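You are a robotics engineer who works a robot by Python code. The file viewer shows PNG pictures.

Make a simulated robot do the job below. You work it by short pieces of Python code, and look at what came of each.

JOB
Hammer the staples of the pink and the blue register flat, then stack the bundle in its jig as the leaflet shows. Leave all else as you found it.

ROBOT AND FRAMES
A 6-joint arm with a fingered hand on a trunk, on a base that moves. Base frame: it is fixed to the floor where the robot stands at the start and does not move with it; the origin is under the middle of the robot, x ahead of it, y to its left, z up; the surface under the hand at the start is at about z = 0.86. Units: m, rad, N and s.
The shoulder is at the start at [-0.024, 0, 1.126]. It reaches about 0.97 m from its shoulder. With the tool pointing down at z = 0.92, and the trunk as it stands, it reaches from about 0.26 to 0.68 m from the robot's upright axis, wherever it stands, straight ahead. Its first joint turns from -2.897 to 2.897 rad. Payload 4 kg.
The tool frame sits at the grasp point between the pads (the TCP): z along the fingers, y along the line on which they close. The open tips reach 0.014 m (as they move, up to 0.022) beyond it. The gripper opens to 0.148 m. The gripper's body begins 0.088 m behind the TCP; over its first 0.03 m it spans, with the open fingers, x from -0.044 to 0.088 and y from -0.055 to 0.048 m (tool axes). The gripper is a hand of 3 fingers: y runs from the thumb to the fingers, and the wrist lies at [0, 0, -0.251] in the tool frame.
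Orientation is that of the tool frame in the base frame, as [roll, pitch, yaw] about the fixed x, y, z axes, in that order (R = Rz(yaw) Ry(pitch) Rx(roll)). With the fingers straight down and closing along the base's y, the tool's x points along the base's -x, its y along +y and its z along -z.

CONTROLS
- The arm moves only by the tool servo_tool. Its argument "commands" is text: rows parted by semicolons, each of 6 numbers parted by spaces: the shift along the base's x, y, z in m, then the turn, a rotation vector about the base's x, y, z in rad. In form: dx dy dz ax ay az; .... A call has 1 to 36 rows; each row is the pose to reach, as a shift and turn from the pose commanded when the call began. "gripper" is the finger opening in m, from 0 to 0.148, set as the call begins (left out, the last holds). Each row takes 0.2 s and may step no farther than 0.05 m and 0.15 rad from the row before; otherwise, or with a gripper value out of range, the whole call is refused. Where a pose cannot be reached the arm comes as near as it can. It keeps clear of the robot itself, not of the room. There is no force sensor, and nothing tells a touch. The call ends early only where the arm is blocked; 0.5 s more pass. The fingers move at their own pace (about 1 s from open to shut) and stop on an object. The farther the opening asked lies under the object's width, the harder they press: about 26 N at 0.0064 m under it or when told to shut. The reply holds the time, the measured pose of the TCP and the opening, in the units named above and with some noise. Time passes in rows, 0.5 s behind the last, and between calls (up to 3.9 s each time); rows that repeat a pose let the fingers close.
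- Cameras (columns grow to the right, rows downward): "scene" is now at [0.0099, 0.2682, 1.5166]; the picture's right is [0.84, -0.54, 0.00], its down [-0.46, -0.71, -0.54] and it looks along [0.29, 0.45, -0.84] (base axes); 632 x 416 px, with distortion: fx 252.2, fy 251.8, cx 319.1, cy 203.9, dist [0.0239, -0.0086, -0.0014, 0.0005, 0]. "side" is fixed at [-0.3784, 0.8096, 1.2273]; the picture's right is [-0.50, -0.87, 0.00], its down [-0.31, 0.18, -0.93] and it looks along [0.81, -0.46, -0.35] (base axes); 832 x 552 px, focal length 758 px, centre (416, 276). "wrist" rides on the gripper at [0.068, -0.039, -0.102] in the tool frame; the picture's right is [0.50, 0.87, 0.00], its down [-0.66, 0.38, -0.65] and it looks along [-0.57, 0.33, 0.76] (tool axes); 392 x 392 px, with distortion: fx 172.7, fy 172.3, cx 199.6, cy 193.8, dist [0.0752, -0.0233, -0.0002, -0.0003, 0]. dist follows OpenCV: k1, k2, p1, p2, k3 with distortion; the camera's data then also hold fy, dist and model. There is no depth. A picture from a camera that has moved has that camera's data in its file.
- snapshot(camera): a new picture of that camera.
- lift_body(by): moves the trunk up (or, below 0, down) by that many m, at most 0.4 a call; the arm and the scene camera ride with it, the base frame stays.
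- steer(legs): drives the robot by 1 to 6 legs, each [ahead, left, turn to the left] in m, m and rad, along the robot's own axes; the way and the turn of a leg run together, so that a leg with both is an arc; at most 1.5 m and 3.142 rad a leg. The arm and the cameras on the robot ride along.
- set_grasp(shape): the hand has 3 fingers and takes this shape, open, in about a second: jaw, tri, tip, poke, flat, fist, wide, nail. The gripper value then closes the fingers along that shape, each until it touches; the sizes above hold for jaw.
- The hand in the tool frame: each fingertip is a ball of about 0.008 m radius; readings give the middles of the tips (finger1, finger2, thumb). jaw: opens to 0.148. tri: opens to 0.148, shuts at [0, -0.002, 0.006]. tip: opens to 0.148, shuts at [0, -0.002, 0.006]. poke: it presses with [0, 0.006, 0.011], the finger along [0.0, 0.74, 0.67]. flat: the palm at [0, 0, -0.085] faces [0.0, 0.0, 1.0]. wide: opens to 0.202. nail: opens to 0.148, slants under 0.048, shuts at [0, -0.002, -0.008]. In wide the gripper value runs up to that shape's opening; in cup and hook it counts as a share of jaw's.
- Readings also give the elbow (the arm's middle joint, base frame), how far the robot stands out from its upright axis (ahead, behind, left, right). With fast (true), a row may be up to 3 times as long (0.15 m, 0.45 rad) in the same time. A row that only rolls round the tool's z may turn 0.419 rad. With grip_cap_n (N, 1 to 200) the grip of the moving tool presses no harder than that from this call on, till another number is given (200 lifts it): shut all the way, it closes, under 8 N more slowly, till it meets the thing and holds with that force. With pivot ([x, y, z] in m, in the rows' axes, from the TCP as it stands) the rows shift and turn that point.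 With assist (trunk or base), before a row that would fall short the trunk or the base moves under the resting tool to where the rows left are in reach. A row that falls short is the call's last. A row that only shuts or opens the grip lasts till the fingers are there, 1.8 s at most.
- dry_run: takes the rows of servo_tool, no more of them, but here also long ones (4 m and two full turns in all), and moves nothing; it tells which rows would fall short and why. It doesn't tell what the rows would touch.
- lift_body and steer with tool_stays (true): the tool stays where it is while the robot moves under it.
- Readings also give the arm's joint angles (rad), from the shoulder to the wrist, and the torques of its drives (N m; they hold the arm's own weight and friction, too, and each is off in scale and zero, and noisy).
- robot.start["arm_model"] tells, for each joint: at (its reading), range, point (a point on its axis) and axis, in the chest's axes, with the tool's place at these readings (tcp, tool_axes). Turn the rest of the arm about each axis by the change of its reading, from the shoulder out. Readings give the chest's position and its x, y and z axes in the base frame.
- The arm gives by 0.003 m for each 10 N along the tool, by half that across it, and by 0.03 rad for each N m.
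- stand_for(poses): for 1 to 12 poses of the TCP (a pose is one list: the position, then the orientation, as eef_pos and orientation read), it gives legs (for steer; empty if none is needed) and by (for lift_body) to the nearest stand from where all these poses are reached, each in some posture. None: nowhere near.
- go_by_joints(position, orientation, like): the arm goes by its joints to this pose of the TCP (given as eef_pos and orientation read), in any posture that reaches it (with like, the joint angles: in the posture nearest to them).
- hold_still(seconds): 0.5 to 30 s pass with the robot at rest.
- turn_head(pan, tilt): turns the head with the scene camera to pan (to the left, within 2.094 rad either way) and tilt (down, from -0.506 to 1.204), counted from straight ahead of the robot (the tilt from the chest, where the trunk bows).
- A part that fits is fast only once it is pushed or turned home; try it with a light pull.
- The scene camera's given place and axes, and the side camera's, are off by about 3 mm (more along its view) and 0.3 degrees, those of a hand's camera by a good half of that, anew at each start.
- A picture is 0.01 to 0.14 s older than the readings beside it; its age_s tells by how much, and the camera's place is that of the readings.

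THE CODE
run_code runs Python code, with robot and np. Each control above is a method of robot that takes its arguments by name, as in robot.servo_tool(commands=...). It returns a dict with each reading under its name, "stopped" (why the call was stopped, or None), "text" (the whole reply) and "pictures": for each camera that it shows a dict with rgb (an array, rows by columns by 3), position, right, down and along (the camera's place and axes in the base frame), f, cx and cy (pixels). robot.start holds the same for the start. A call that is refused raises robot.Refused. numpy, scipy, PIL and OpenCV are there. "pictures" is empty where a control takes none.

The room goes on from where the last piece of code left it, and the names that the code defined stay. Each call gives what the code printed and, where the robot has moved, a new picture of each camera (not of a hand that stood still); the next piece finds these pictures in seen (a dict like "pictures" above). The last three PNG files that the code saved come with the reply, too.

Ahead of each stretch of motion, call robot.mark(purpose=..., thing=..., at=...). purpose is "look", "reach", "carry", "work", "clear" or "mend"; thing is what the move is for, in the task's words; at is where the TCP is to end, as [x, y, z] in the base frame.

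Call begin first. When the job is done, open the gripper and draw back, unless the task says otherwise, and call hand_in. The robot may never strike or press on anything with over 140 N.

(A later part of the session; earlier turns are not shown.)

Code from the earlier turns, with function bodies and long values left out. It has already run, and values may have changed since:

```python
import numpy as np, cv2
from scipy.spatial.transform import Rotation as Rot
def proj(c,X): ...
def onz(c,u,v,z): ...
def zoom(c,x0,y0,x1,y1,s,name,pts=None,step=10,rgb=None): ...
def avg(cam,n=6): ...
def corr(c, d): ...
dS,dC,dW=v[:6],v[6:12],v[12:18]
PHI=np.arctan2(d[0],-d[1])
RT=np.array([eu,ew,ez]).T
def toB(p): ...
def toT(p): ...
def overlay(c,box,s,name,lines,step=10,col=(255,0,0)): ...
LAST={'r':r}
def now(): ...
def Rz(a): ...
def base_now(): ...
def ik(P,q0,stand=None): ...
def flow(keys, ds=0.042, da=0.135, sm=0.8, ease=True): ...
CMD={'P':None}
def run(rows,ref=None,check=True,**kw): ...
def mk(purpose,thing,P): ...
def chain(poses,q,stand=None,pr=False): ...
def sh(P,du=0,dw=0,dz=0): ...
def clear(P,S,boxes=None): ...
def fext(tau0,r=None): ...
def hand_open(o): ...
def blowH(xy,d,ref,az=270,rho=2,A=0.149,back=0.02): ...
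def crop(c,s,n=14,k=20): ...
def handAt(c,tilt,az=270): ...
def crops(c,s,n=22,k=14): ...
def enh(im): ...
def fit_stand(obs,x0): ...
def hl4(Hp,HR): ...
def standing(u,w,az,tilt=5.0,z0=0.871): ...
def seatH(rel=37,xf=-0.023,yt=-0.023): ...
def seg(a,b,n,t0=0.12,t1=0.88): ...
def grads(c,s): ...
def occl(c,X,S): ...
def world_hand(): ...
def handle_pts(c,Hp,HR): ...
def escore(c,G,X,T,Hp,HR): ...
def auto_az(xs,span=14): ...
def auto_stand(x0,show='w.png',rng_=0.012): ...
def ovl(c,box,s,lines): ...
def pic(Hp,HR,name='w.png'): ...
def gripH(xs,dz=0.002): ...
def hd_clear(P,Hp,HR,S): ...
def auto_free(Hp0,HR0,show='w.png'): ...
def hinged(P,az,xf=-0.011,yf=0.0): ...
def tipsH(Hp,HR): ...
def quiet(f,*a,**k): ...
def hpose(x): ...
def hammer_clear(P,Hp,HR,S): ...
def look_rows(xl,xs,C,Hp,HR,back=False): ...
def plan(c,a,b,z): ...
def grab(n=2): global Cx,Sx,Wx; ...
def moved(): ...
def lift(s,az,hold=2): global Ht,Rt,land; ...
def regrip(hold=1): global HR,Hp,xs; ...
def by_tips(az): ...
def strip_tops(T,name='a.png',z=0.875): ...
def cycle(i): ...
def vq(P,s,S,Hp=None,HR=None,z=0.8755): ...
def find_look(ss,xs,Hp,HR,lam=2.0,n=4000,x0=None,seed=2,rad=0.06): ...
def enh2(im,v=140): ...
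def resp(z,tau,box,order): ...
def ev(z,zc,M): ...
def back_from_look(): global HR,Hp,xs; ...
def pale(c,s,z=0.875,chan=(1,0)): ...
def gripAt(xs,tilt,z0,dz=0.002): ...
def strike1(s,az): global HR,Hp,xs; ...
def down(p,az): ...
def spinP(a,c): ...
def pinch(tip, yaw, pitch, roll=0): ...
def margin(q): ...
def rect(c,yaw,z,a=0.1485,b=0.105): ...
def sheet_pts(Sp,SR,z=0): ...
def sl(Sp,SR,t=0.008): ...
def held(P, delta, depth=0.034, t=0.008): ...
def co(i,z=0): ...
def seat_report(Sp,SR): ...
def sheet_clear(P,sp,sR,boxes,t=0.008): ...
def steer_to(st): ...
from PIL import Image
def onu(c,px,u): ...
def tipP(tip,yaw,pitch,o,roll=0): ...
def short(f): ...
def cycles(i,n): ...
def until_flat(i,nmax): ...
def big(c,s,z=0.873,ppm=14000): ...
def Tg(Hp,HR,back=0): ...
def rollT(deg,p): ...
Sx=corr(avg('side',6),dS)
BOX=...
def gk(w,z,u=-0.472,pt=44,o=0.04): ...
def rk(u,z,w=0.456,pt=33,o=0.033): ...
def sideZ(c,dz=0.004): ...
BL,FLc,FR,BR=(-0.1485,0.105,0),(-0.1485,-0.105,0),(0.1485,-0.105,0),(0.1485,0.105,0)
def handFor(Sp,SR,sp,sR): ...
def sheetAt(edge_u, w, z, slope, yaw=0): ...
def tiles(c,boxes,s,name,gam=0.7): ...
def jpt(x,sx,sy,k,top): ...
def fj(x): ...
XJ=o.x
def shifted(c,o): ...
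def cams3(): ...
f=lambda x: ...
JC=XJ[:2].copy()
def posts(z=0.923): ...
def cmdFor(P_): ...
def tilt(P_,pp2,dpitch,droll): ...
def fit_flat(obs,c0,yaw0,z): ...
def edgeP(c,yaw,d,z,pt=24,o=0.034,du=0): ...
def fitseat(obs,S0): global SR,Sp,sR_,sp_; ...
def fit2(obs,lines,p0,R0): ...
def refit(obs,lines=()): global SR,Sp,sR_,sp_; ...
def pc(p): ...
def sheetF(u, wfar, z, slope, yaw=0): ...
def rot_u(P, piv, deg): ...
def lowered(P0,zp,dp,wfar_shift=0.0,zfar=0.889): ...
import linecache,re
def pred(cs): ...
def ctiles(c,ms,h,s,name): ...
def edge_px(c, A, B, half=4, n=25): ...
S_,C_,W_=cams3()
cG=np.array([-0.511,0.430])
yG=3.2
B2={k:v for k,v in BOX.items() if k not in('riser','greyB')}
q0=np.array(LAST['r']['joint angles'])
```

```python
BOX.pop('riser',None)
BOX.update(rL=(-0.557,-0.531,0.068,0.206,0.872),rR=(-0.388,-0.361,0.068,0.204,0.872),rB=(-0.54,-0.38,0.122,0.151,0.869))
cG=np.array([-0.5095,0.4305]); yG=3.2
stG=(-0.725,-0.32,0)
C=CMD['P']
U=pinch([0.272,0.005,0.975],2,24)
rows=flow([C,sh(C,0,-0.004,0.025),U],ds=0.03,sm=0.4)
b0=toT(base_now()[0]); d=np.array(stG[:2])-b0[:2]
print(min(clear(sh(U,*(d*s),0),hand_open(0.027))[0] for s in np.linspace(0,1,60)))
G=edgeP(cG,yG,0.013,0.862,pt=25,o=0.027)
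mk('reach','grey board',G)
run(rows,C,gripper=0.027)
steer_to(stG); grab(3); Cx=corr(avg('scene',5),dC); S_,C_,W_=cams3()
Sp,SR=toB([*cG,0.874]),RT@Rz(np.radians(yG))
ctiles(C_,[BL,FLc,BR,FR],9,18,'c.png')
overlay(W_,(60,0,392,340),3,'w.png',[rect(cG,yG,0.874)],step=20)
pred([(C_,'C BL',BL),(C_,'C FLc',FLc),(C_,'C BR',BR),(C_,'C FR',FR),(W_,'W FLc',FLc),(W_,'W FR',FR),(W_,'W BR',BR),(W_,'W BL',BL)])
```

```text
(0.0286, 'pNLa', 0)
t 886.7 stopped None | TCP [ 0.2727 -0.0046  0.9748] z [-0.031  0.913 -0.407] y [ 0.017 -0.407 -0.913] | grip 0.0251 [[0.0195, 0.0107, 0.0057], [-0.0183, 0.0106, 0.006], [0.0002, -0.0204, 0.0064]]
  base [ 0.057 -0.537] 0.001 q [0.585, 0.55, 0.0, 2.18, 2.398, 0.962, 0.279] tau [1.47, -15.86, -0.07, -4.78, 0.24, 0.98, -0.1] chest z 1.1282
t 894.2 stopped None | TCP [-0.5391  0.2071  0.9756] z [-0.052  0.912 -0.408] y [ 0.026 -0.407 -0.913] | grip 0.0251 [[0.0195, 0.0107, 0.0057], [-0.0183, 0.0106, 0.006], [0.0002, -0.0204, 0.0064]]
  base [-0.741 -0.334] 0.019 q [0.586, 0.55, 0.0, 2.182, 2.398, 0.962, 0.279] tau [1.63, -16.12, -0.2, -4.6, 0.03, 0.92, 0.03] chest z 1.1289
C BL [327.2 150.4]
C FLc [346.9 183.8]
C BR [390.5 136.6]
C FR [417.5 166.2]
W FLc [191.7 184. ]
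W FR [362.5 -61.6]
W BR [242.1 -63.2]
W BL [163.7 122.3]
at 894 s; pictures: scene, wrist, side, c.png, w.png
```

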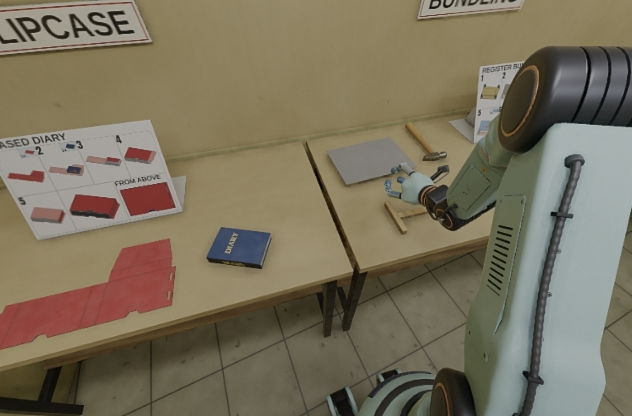

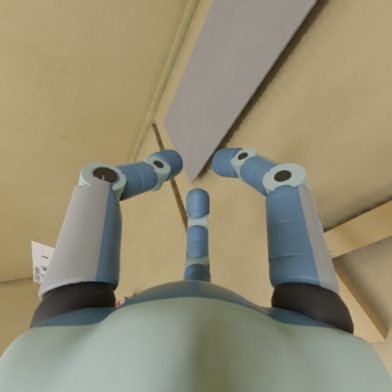

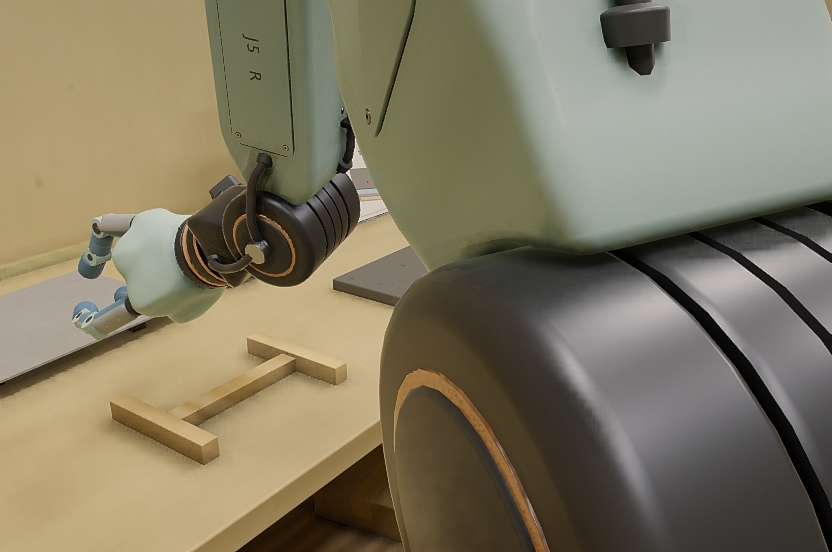

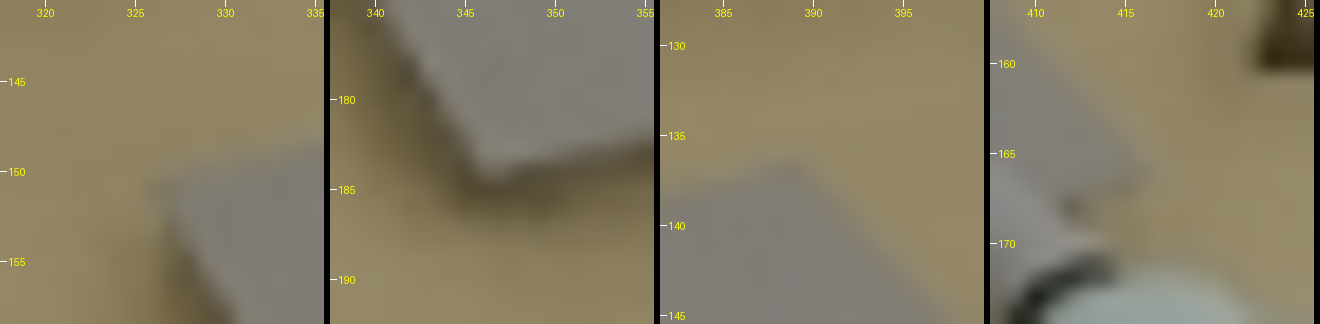

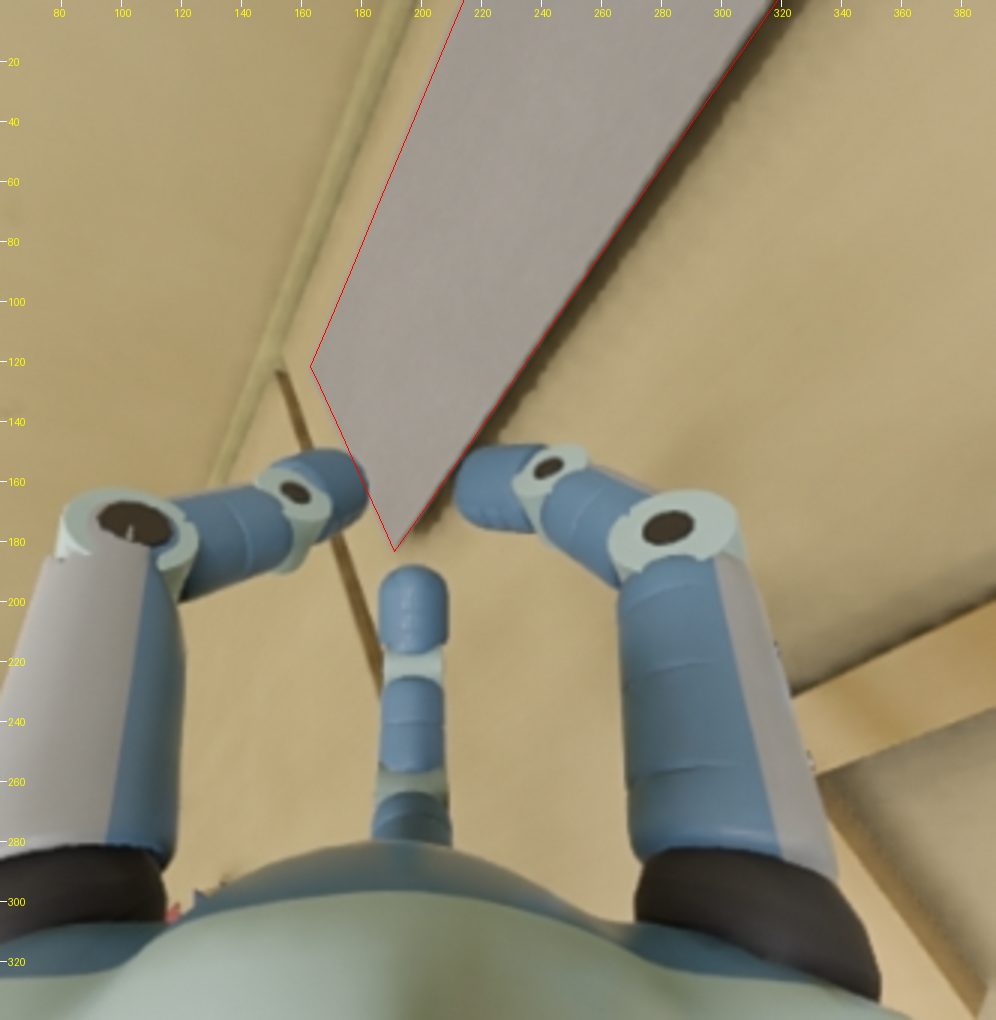

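```python
cG=np.array([-0.511,0.4315]); yG=3.3; oG=0.027; ptG=25
def gP(d,z,du=0): return edgeP(cG,yG,d,z,pt=ptG,o=oG,du=du)
C=CMD['P']
rows=flow([C,gP(-0.045,0.905,-0.005),gP(-0.028,0.873),gP(-0.022,0.8635)],ds=0.03,sm=0.4)
B2={k:v for k,v in BOX.items() if k!='greyB'}
print([clear(p,hand_open(oG),B2)[0][:2] for p in rows]); print(clear(rows[-1],hand_open(oG),{k:v for k,v in B2.items() if k[0]=='r'}))
Q,e=chain(rows+[gP(0.013,0.862)],np.array(LAST['r']['joint angles'])); print(e,Q[-1].round(2))
mk('reach','grey board',gP(0.013,0.862))
run(rows,C); grab(3); S_,C_,W_=cams3()
print([toT(now()[0]+now()[1]@np.array(t)).round(4) for t in LAST['r']['fingertips']])
overlay(W_,(60,0,392,340),3,'w.png',[rect(cG,yG,0.874)[:2],rect(cG,yG,0.8715)[:2]],step=20)
zoom(Sx,0,260,260,420,5,'s.png',step=20,pts=[now()[0]+now()[1]@np.array(t) for t in LAST['r']['fingertips']])
```

```text
[(0.073, 'rL'), (0.0558, 'rL'), (0.0392, 'rL'), (0.0308, 'rL'), (0.0133, 'table'), (0.002, 'table')]
[(0.0099, 'rL', 22), (0.0227, 'rB', 33)]
2.7648020306525467e-07 [0.5  0.94 0.   1.63 2.41 0.8  0.38]
t 895.9 stopped None | TCP [-0.506   0.3036  0.8743] z [-0.054  0.903 -0.425] y [ 0.017 -0.425 -0.905] | grip 0.0251 [[0.0195, 0.0107, 0.0057], [-0.0183, 0.0106, 0.006], [0.0002, -0.0204, 0.0064]]
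  base [-0.741 -0.334] 0.019 q [0.527, 0.902, 0.0, 1.752, 2.419, 0.873, 0.332] tau [1.53, -20.91, -0.19, -4.83, 0.24, 0.92, -0.07] chest z 1.129
[array([-0.4866,  0.3053,  0.862 ]), array([-0.5244,  0.3035,  0.8623]), array([-0.5064,  0.3181,  0.89  ])]
at 896 s; pictures: scene, wrist, side, w.png, s.png
```

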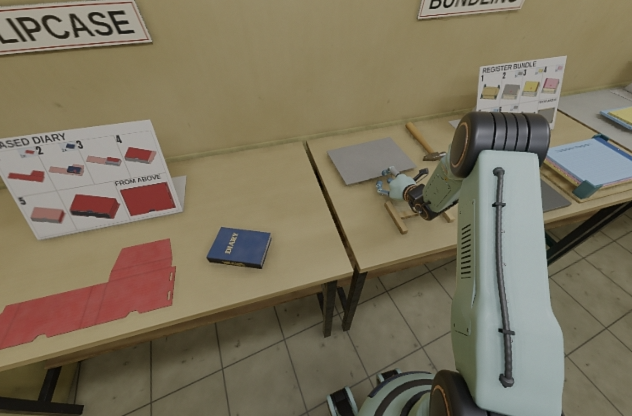

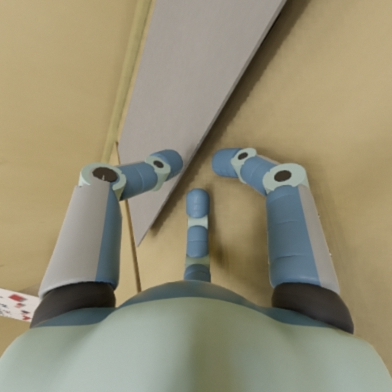

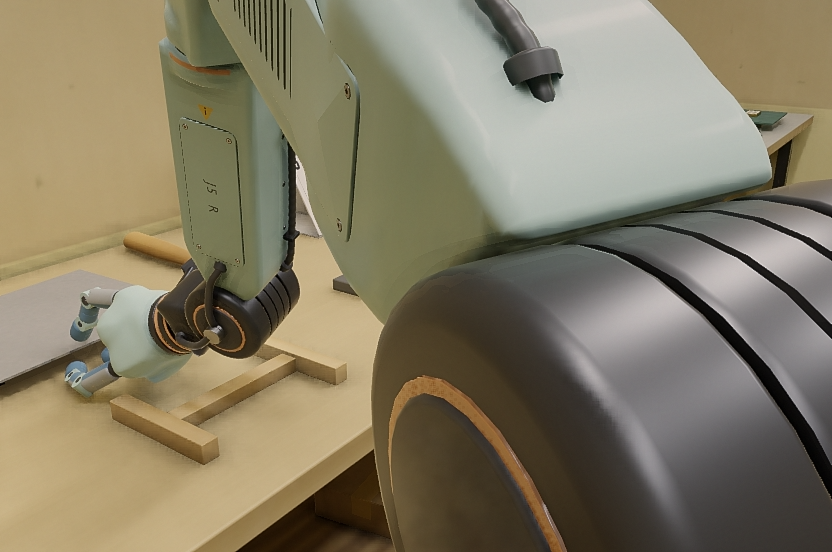

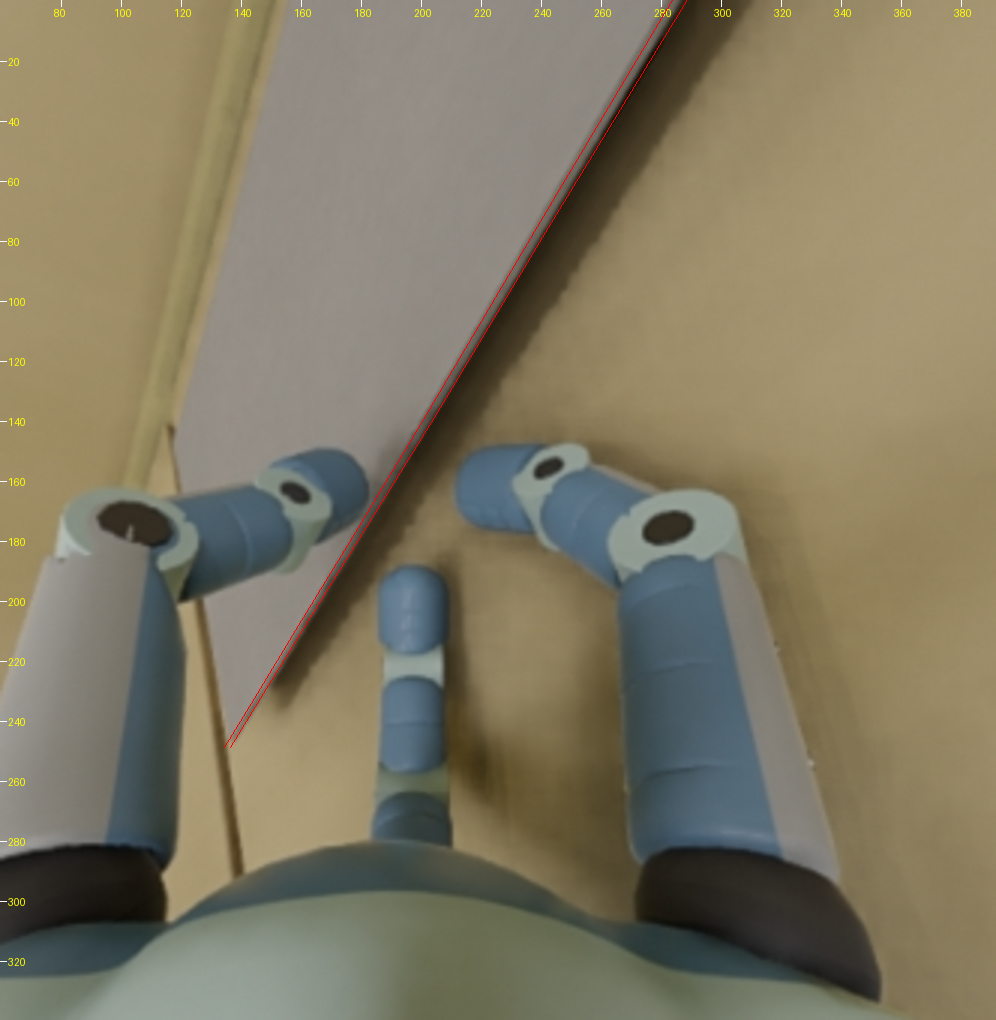

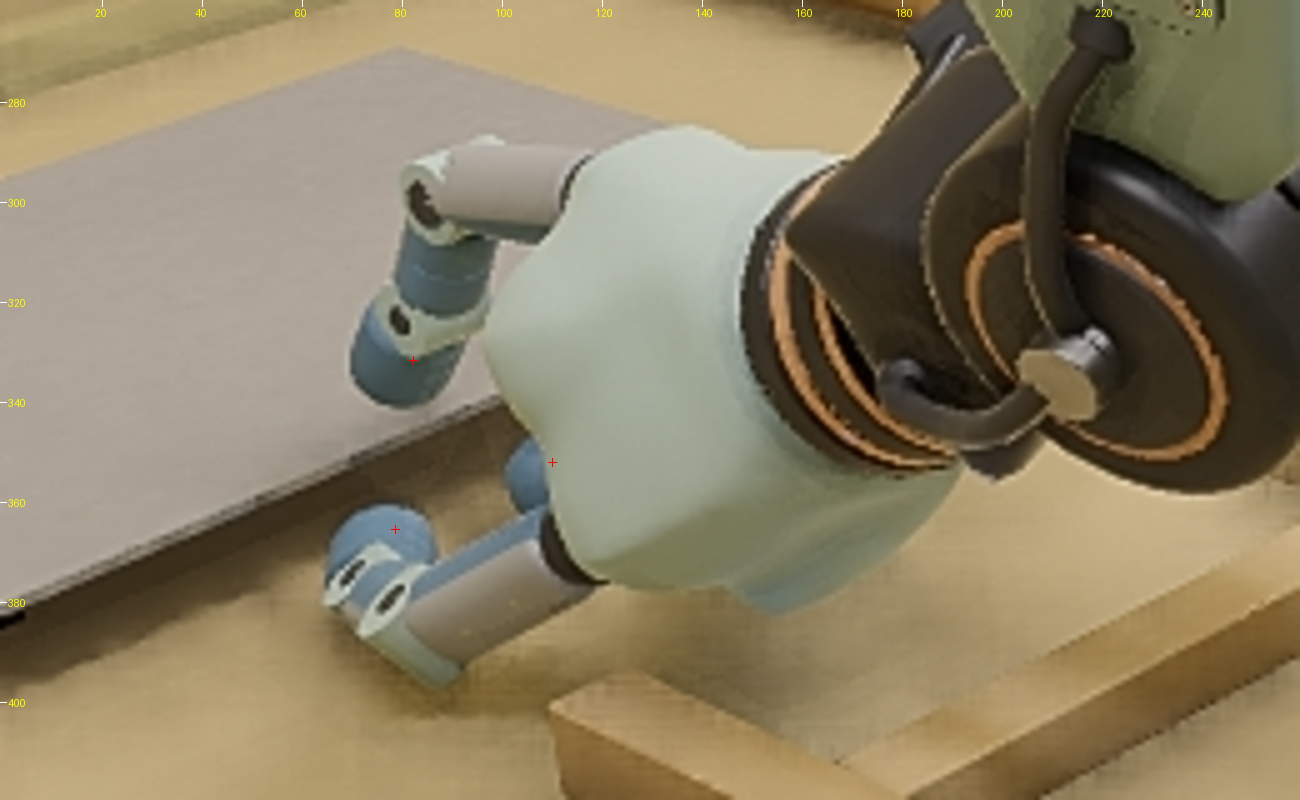

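```python
C=CMD['P']; tau0=LAST['r']['joint torques']
G=gP(0.0135,0.8627)
run([gP(-0.012,0.8627),gP(0.002,0.8627),G],C); grab(3); print(fext(tau0)); S_,C_,W_=cams3()
print([toT(now()[0]+now()[1]@np.array(t)).round(4) for t in LAST['r']['fingertips']])
overlay(W_,(60,0,392,340),3,'w.png',[rect(cG,yG,0.874)[:2],rect(cG,yG,0.8715)[:2]],step=20)
overlay(S_,(0,260,260,420),5,'s.png',[rect(cG,yG,0.874)],step=20)
```

```text
t 897.0 stopped None | TCP [-0.5079  0.3391  0.8754] z [-0.054  0.903 -0.425] y [ 0.017 -0.425 -0.905] | grip 0.0251 [[0.0195, 0.0107, 0.0057], [-0.0183, 0.0106, 0.006], [0.0002, -0.0204, 0.0064]]
  base [-0.741 -0.334] 0.019 q [0.492, 0.939, 0.0, 1.63, 2.41, 0.796, 0.391] tau [1.67, -22.4, -0.54, -5.45, 0.29, 1.03, -0.06] chest z 1.129
[ 0.   0.5 -2.1]
[array([-0.4886,  0.3408,  0.8631]), array([-0.5263,  0.339 ,  0.8634]), array([-0.5084,  0.3536,  0.8911])]
at 897 s; pictures: scene, wrist, side, w.png, s.png
```

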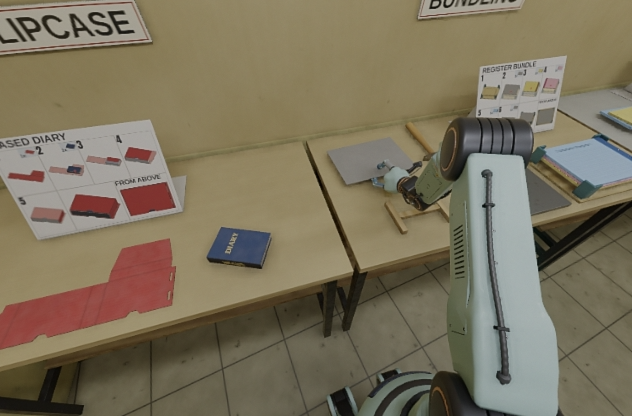

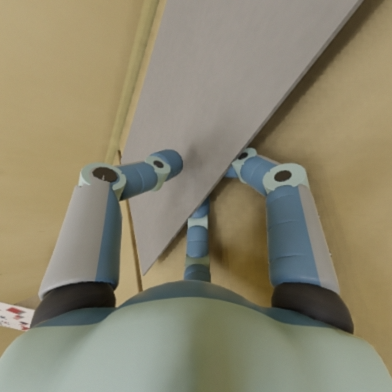

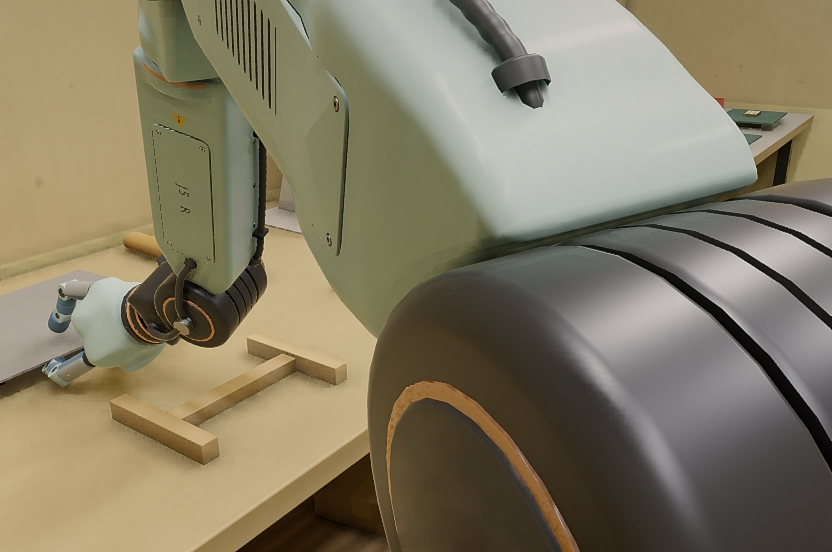

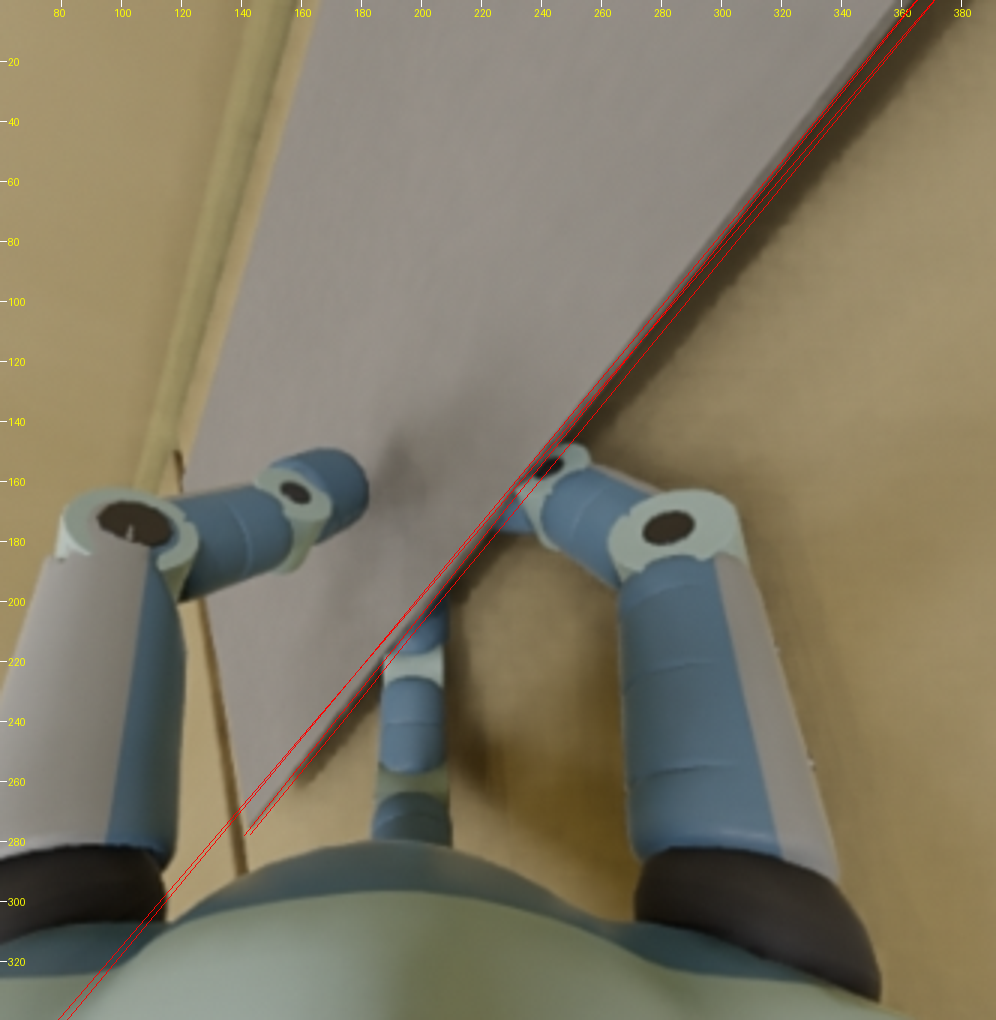

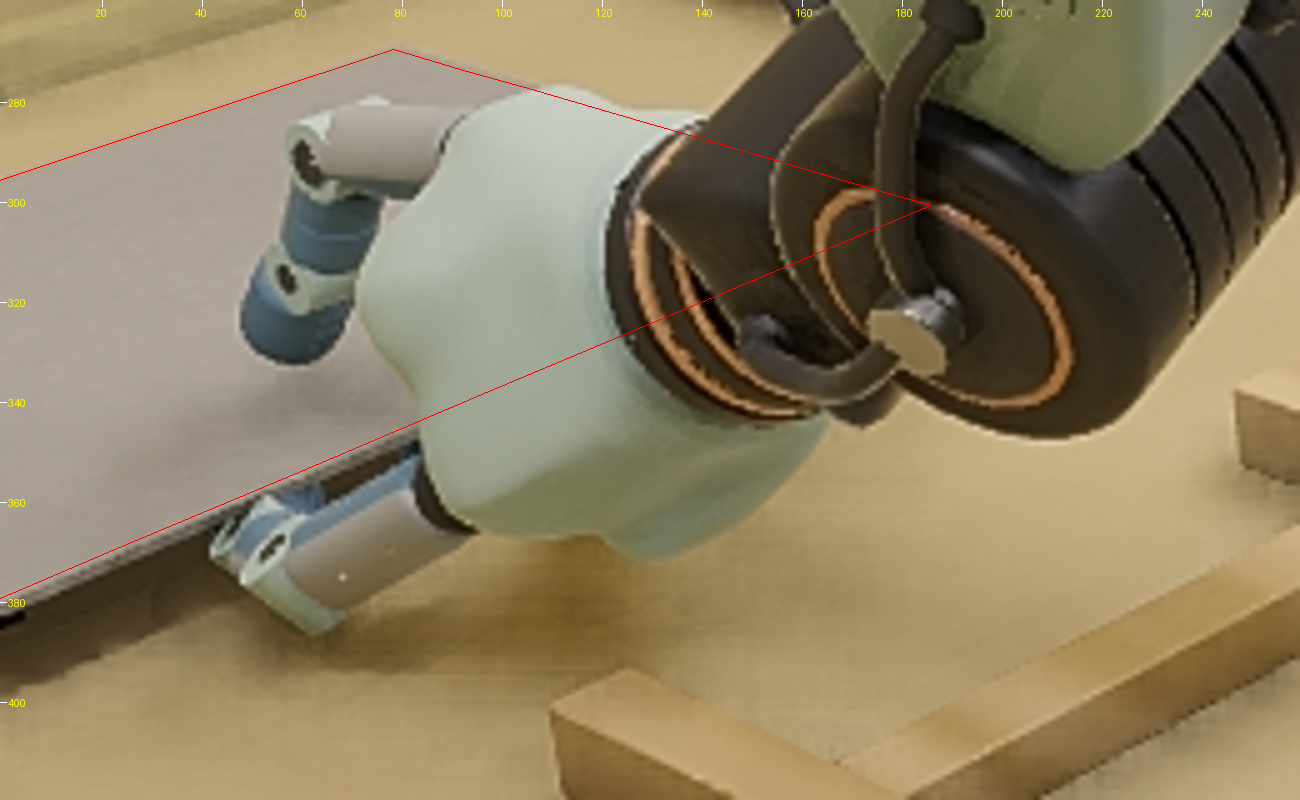

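```python
G=CMD['P']
BOX.pop('greyB',None); BOX['rG']=(-0.60,-0.40,0.35,0.49,0.872)
b0=toT(base_now()[0]); h0=np.degrees(base_now()[1]-PHI)
run([G],G,gripper=0.0,grip_cap_n=200)
t=np.array(LAST['r']['fingertips']); print(t[0,1]-t[2,1])
pp=toT(G[0]+G[1]@np.array([0,-0.004,0.005])); print(pp)
end=b0[:2]+Rz(np.radians(h0))[:2,:2]@np.array([0.215,0.606])
keys=[G,pinch(pp+[0,0,0.014],yG,21),pinch(pp+[0,0.001,0.04],yG,9),pinch(pp+[-0.002,-0.004,0.075],yG-0.5,1),pinch([*end,0.99],h0,-1)]
rows=flow(keys,ds=0.024,da=0.08)
Q,e=chain(rows,np.array(LAST['r']['joint angles'])); print(e,Q[:,4].max().round(2),Q[-1].round(2),len(rows))
print([clear(p,hand_open(0.003),{k:v for k,v in BOX.items() if k in('rL','rR','rB')})[0][0] for p in rows])
mk('carry','grey board',pinch([JC[0],0.06,0.93],0,20))
run(rows,G); grab(3); Cx=corr(avg('scene',4),dC); S_,C_,W_=cams3()
Sp,SR=held(now(),9,0.018,0.003)
overlay(C_,(300,110,460,200),8,'c.png',sl(Sp,SR,0.003)[:1],step=10)
```

```text
t 898.3 stopped None | TCP [-0.508   0.3395  0.8756] z [-0.05   0.906 -0.421] y [ 0.016 -0.42  -0.907] | grip 0.0016 [[0.0065, 0.0047, 0.0059], [-0.0058, 0.0043, 0.0063], [-0.0001, -0.0121, 0.0062]]
  base [-0.741 -0.334] 0.019 q [0.49, 0.939, 0.0, 1.63, 2.414, 0.798, 0.387] tau [1.65, -20.83, -0.15, -5.84, 0.22, 0.82, -0.02] chest z 1.129
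0.0168
[-0.50603955  0.3454702   0.87649066]
1.6947527713041877e-07 2.64 [0.51 0.83 0.   2.   2.64 1.45 0.15] 10
[0.0194, 0.0208, 0.0209, 0.0165, 0.0155, 0.0199, 0.029, 0.0342, 0.0415, 0.0455]
t 900.7 stopped None | TCP [-0.5383  0.2721  0.9839] z [-0.02   1.     0.015] y [ 0.001  0.015 -1.   ] | grip 0.0023 [[0.005, 0.0038, 0.0053], [-0.004, 0.0028, 0.0052], [-0.0005, -0.0098, 0.0058]]
  base [-0.741 -0.334] 0.019 q [0.506, 0.831, 0.0, 1.995, 2.642, 1.445, 0.15] tau [2.07, -19.44, -0.09, -4.72, 0.07, 1.49, 0.04] chest z 1.129
at 901 s; pictures: scene, wrist, side, c.png
```

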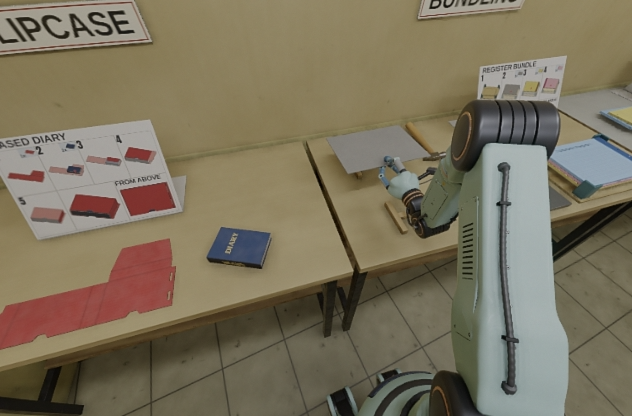

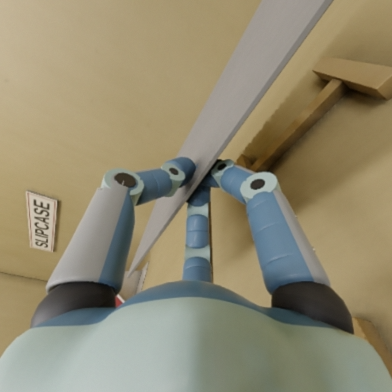

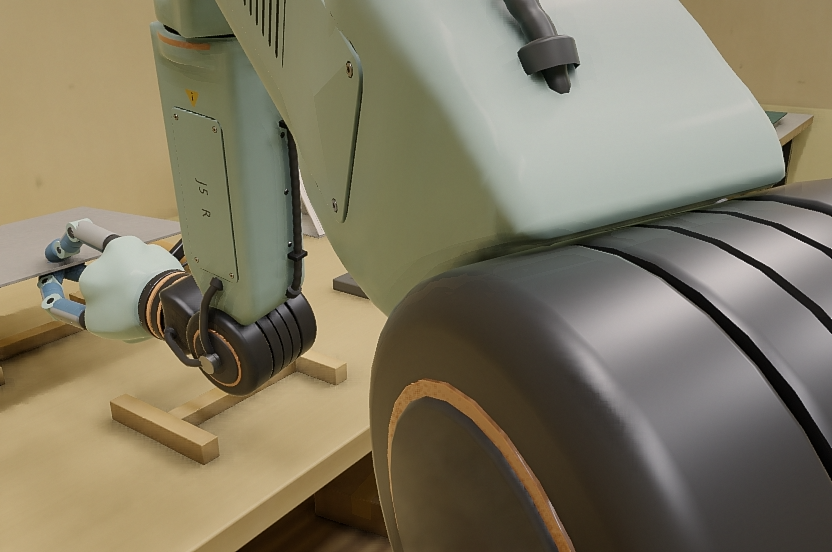

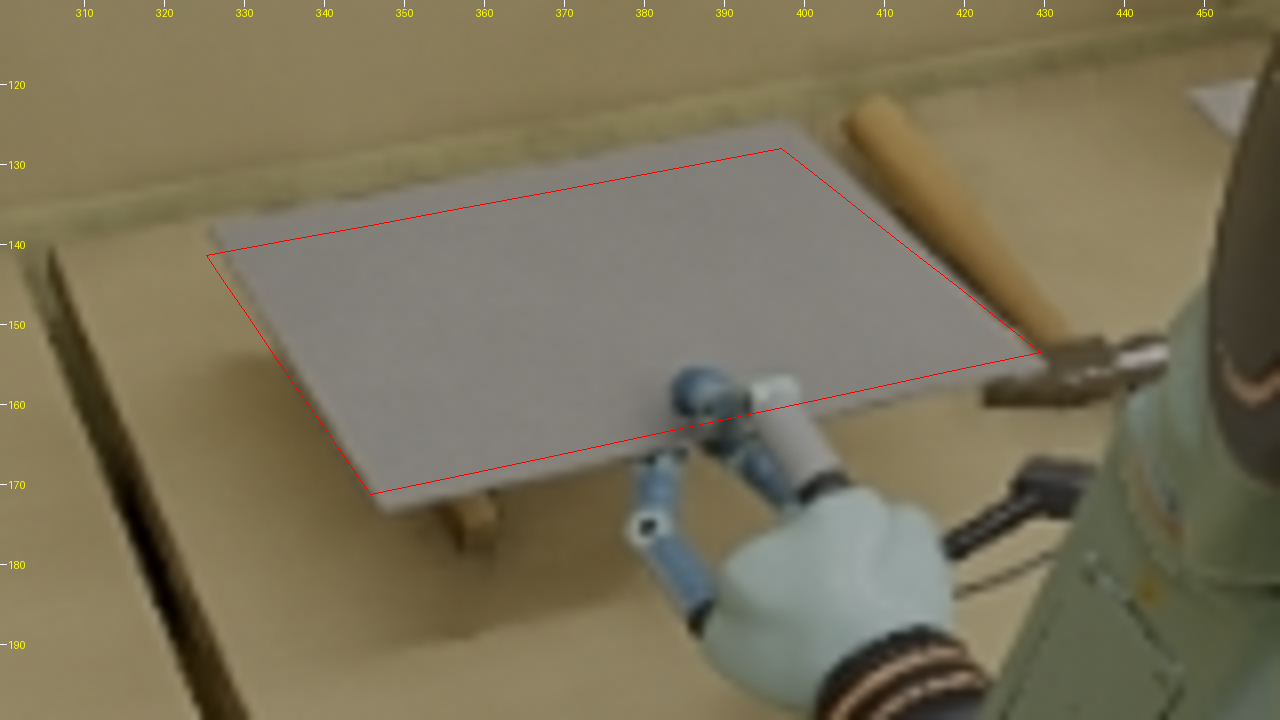

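```python
P=now(); Sp,SR=held(P,4.5,0.021,0.003); sp_,sR_=P[1].T@(Sp-P[0]),P[1].T@SR
b0=toT(base_now()[0]); h=base_now()[1]-PHI
rel=Rz(-h)[:2,:2]@(toT(Sp)[:2]-b0[:2]); stJ=(*(JC-rel+[-0.003,-0.003]),0); print(stJ)
def rideP(P,s):
    M=Rz(-h*s); c=toB([*b0[:2],0]); d=RT@np.r_[(np.array(stJ[:2])-b0[:2])*s,0]
    return c+M@(P[0]-c)+d,M@P[1]
ss=np.linspace(0,1,50)
c1=min(clear(rideP(P,s),hand_open(0.003))[0] for s in ss); c2=min(sheet_clear(rideP(P,s),sp_,sR_,BOX,0.003)[0] for s in ss); c3=min(sheet_clear(rideP(P,s),sp_,sR_,{'leaf':BOX['leaf']},0.003)[0] for s in ss)
print(c1,c2,c3)
assert c1[0]>0.012 and c2[0]>0.025
steer_to(stJ); grab(4); Cx=corr(avg('scene',4),dC); S_,C_,W_=cams3()
P=now(); Sp,SR=P[0]+P[1]@sp_,P[1]@sR_; print(toT(Sp).round(4),np.degrees(Rot.from_matrix(RT.T@SR).as_euler('xyz')).round(2))
ctiles(S_,[BL,FLc,BR],12,18,'s.png'); ctiles(C_,[BL,FLc,BR,FR],9,18,'c.png')
pp_=[proj(C_,toB(jpt(XJ,*a)))[0] for a in ((-1,1,'oo',1),(-1,1,'oe',0),(-1,-1,'oo',0),(-1,-1,'eo',0),(-1,-1,'oe',1))]; print(np.round(pp_,1))
x,y=np.round(pp_[0]).astype(int); x2,y2=np.round(pp_[2]).astype(int)
tiles(Cx,[(x-6,y-6,x+16,y+20),(x2-8,y2-24,x2+14,y2+4)],22,'p.png',1)
```

```text
(np.float64(0.047361350089327736), np.float64(-0.5461828794046232), 0)
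(0.0232, 'pNLa', 9) (0.0523, 'pFLa', 8) (0.056, 'leaf', 116)
t 908.1 stopped None | TCP [0.267  0.0617 0.9852] z [-0.007  1.     0.017] y [ 0.005  0.017 -1.   ] | grip 0.0023 [[0.005, 0.0038, 0.0053], [-0.004, 0.0028, 0.0052], [-0.0005, -0.0098, 0.0058]]
  base [ 0.053 -0.542] 0.009 q [0.508, 0.831, 0.0, 1.995, 2.639, 1.445, 0.152] tau [1.57, -19.64, -0.12, -4.66, 0.23, 1.45, -0.05] chest z 1.1274
[0.2664 0.151  0.9866] [-3.54 -0.29  0.41]
[[322.5 150.1]
 [325.  167.8]
 [341.8 203.4]
 [351.5 201.2]
 [339.3 184.2]]
at 908 s; pictures: scene, wrist, side, s.png, c.png, p.png
```

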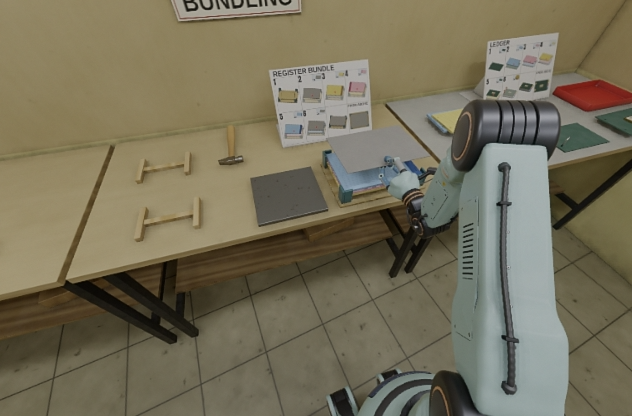

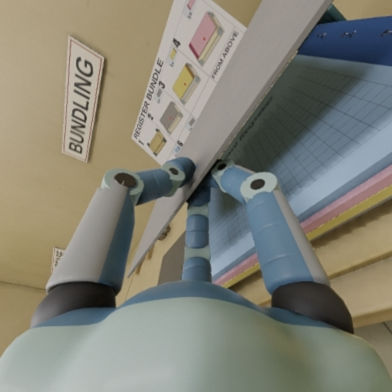

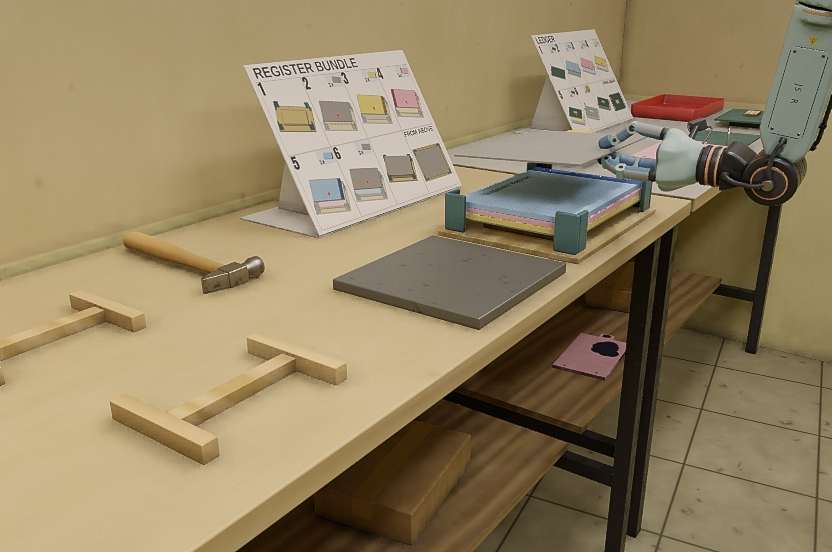

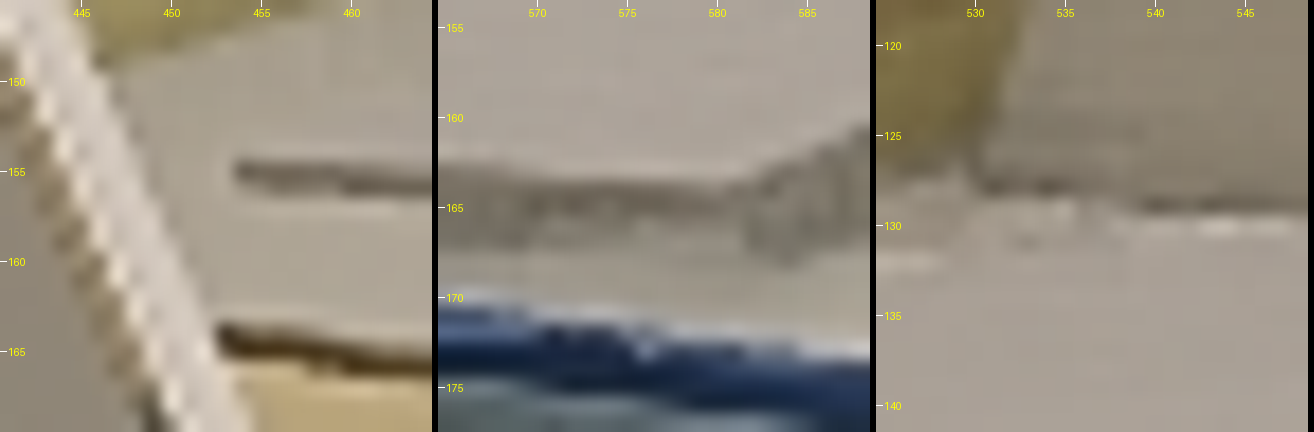

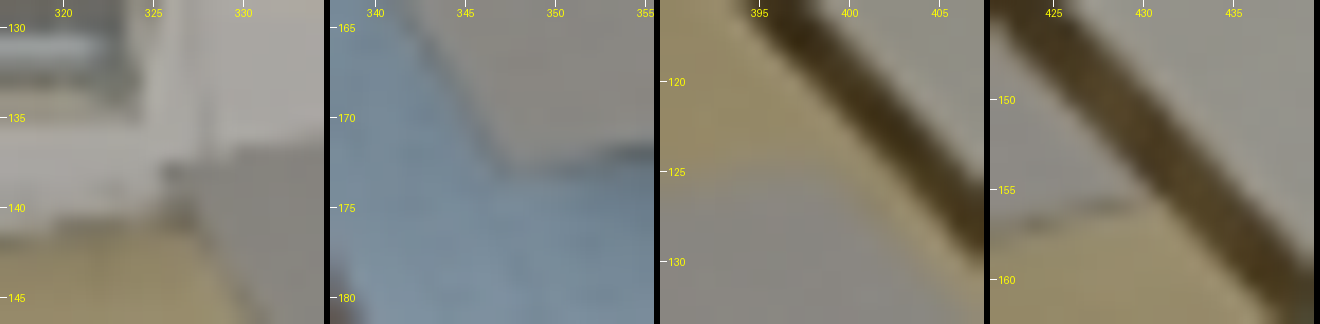

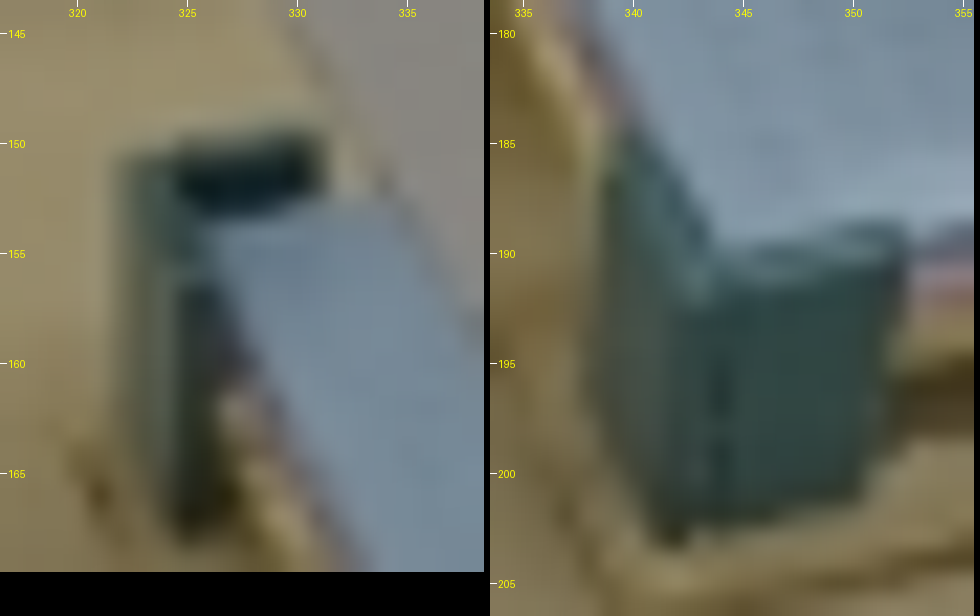

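```python
FLg=(-0.1485,-0.105,-0.0025); FRg=(0.1485,-0.105,-0.0025)
refit([(S_,BL,(453.4,154.3),1),(S_,FLc,(579.5,163.5),.3),(C_,BL,pc((325.4,137.5)),1),(C_,FLg,pc((347.2,173.4)),1),(C_,BR,pc((398,124.0)),.7),(C_,FRg,pc((431.3,155.7)),1)],
      [(S_,BL,FLc,(570,163.0),1),(S_,FLc,FR,(587,160.7),1),(S_,BR,FR,(545,129.4),1)])
overlay(S_,(440,110,660,190),6,'s.png',sl(Sp,SR,0.0025)[:1],step=10)
a=np.array(Image.fromarray(Sx['rgb'][110:190,440:660]).resize((1320,480),Image.BICUBIC)).astype(float)
Image.fromarray(np.clip((a-100)*2.5,0,255).astype('u1')).save('c.png')
overlay(W_,(60,0,392,340),3,'w.png',[sl(Sp,SR,0.0025)[0][:2]],step=20)
print([np.round(p,4).tolist() for p in sl(Sp,SR)[0][:4]])
```

```text
[ 0.8 -0.1 -0.2  0.2  0.2 -0.  -0.2 -0.4  0.2  0.2 -1.2 -0.5 -0.3  0.2
 -0. ] [0.2674 0.1505 0.9891] [-2.62  0.4   0.96]
tips [array([ 0.0033, -0.0831, -0.0113]), array([-0.0057, -0.0831, -0.0104]), array([-0.0024, -0.0834,  0.0022])]
[[0.1207, 0.0431, 0.9949], [0.4177, 0.0481, 0.9928], [0.4141, 0.2579, 0.9832], [0.1171, 0.2529, 0.9853]]
at 908 s; pictures: s.png, c.png, w.png
```

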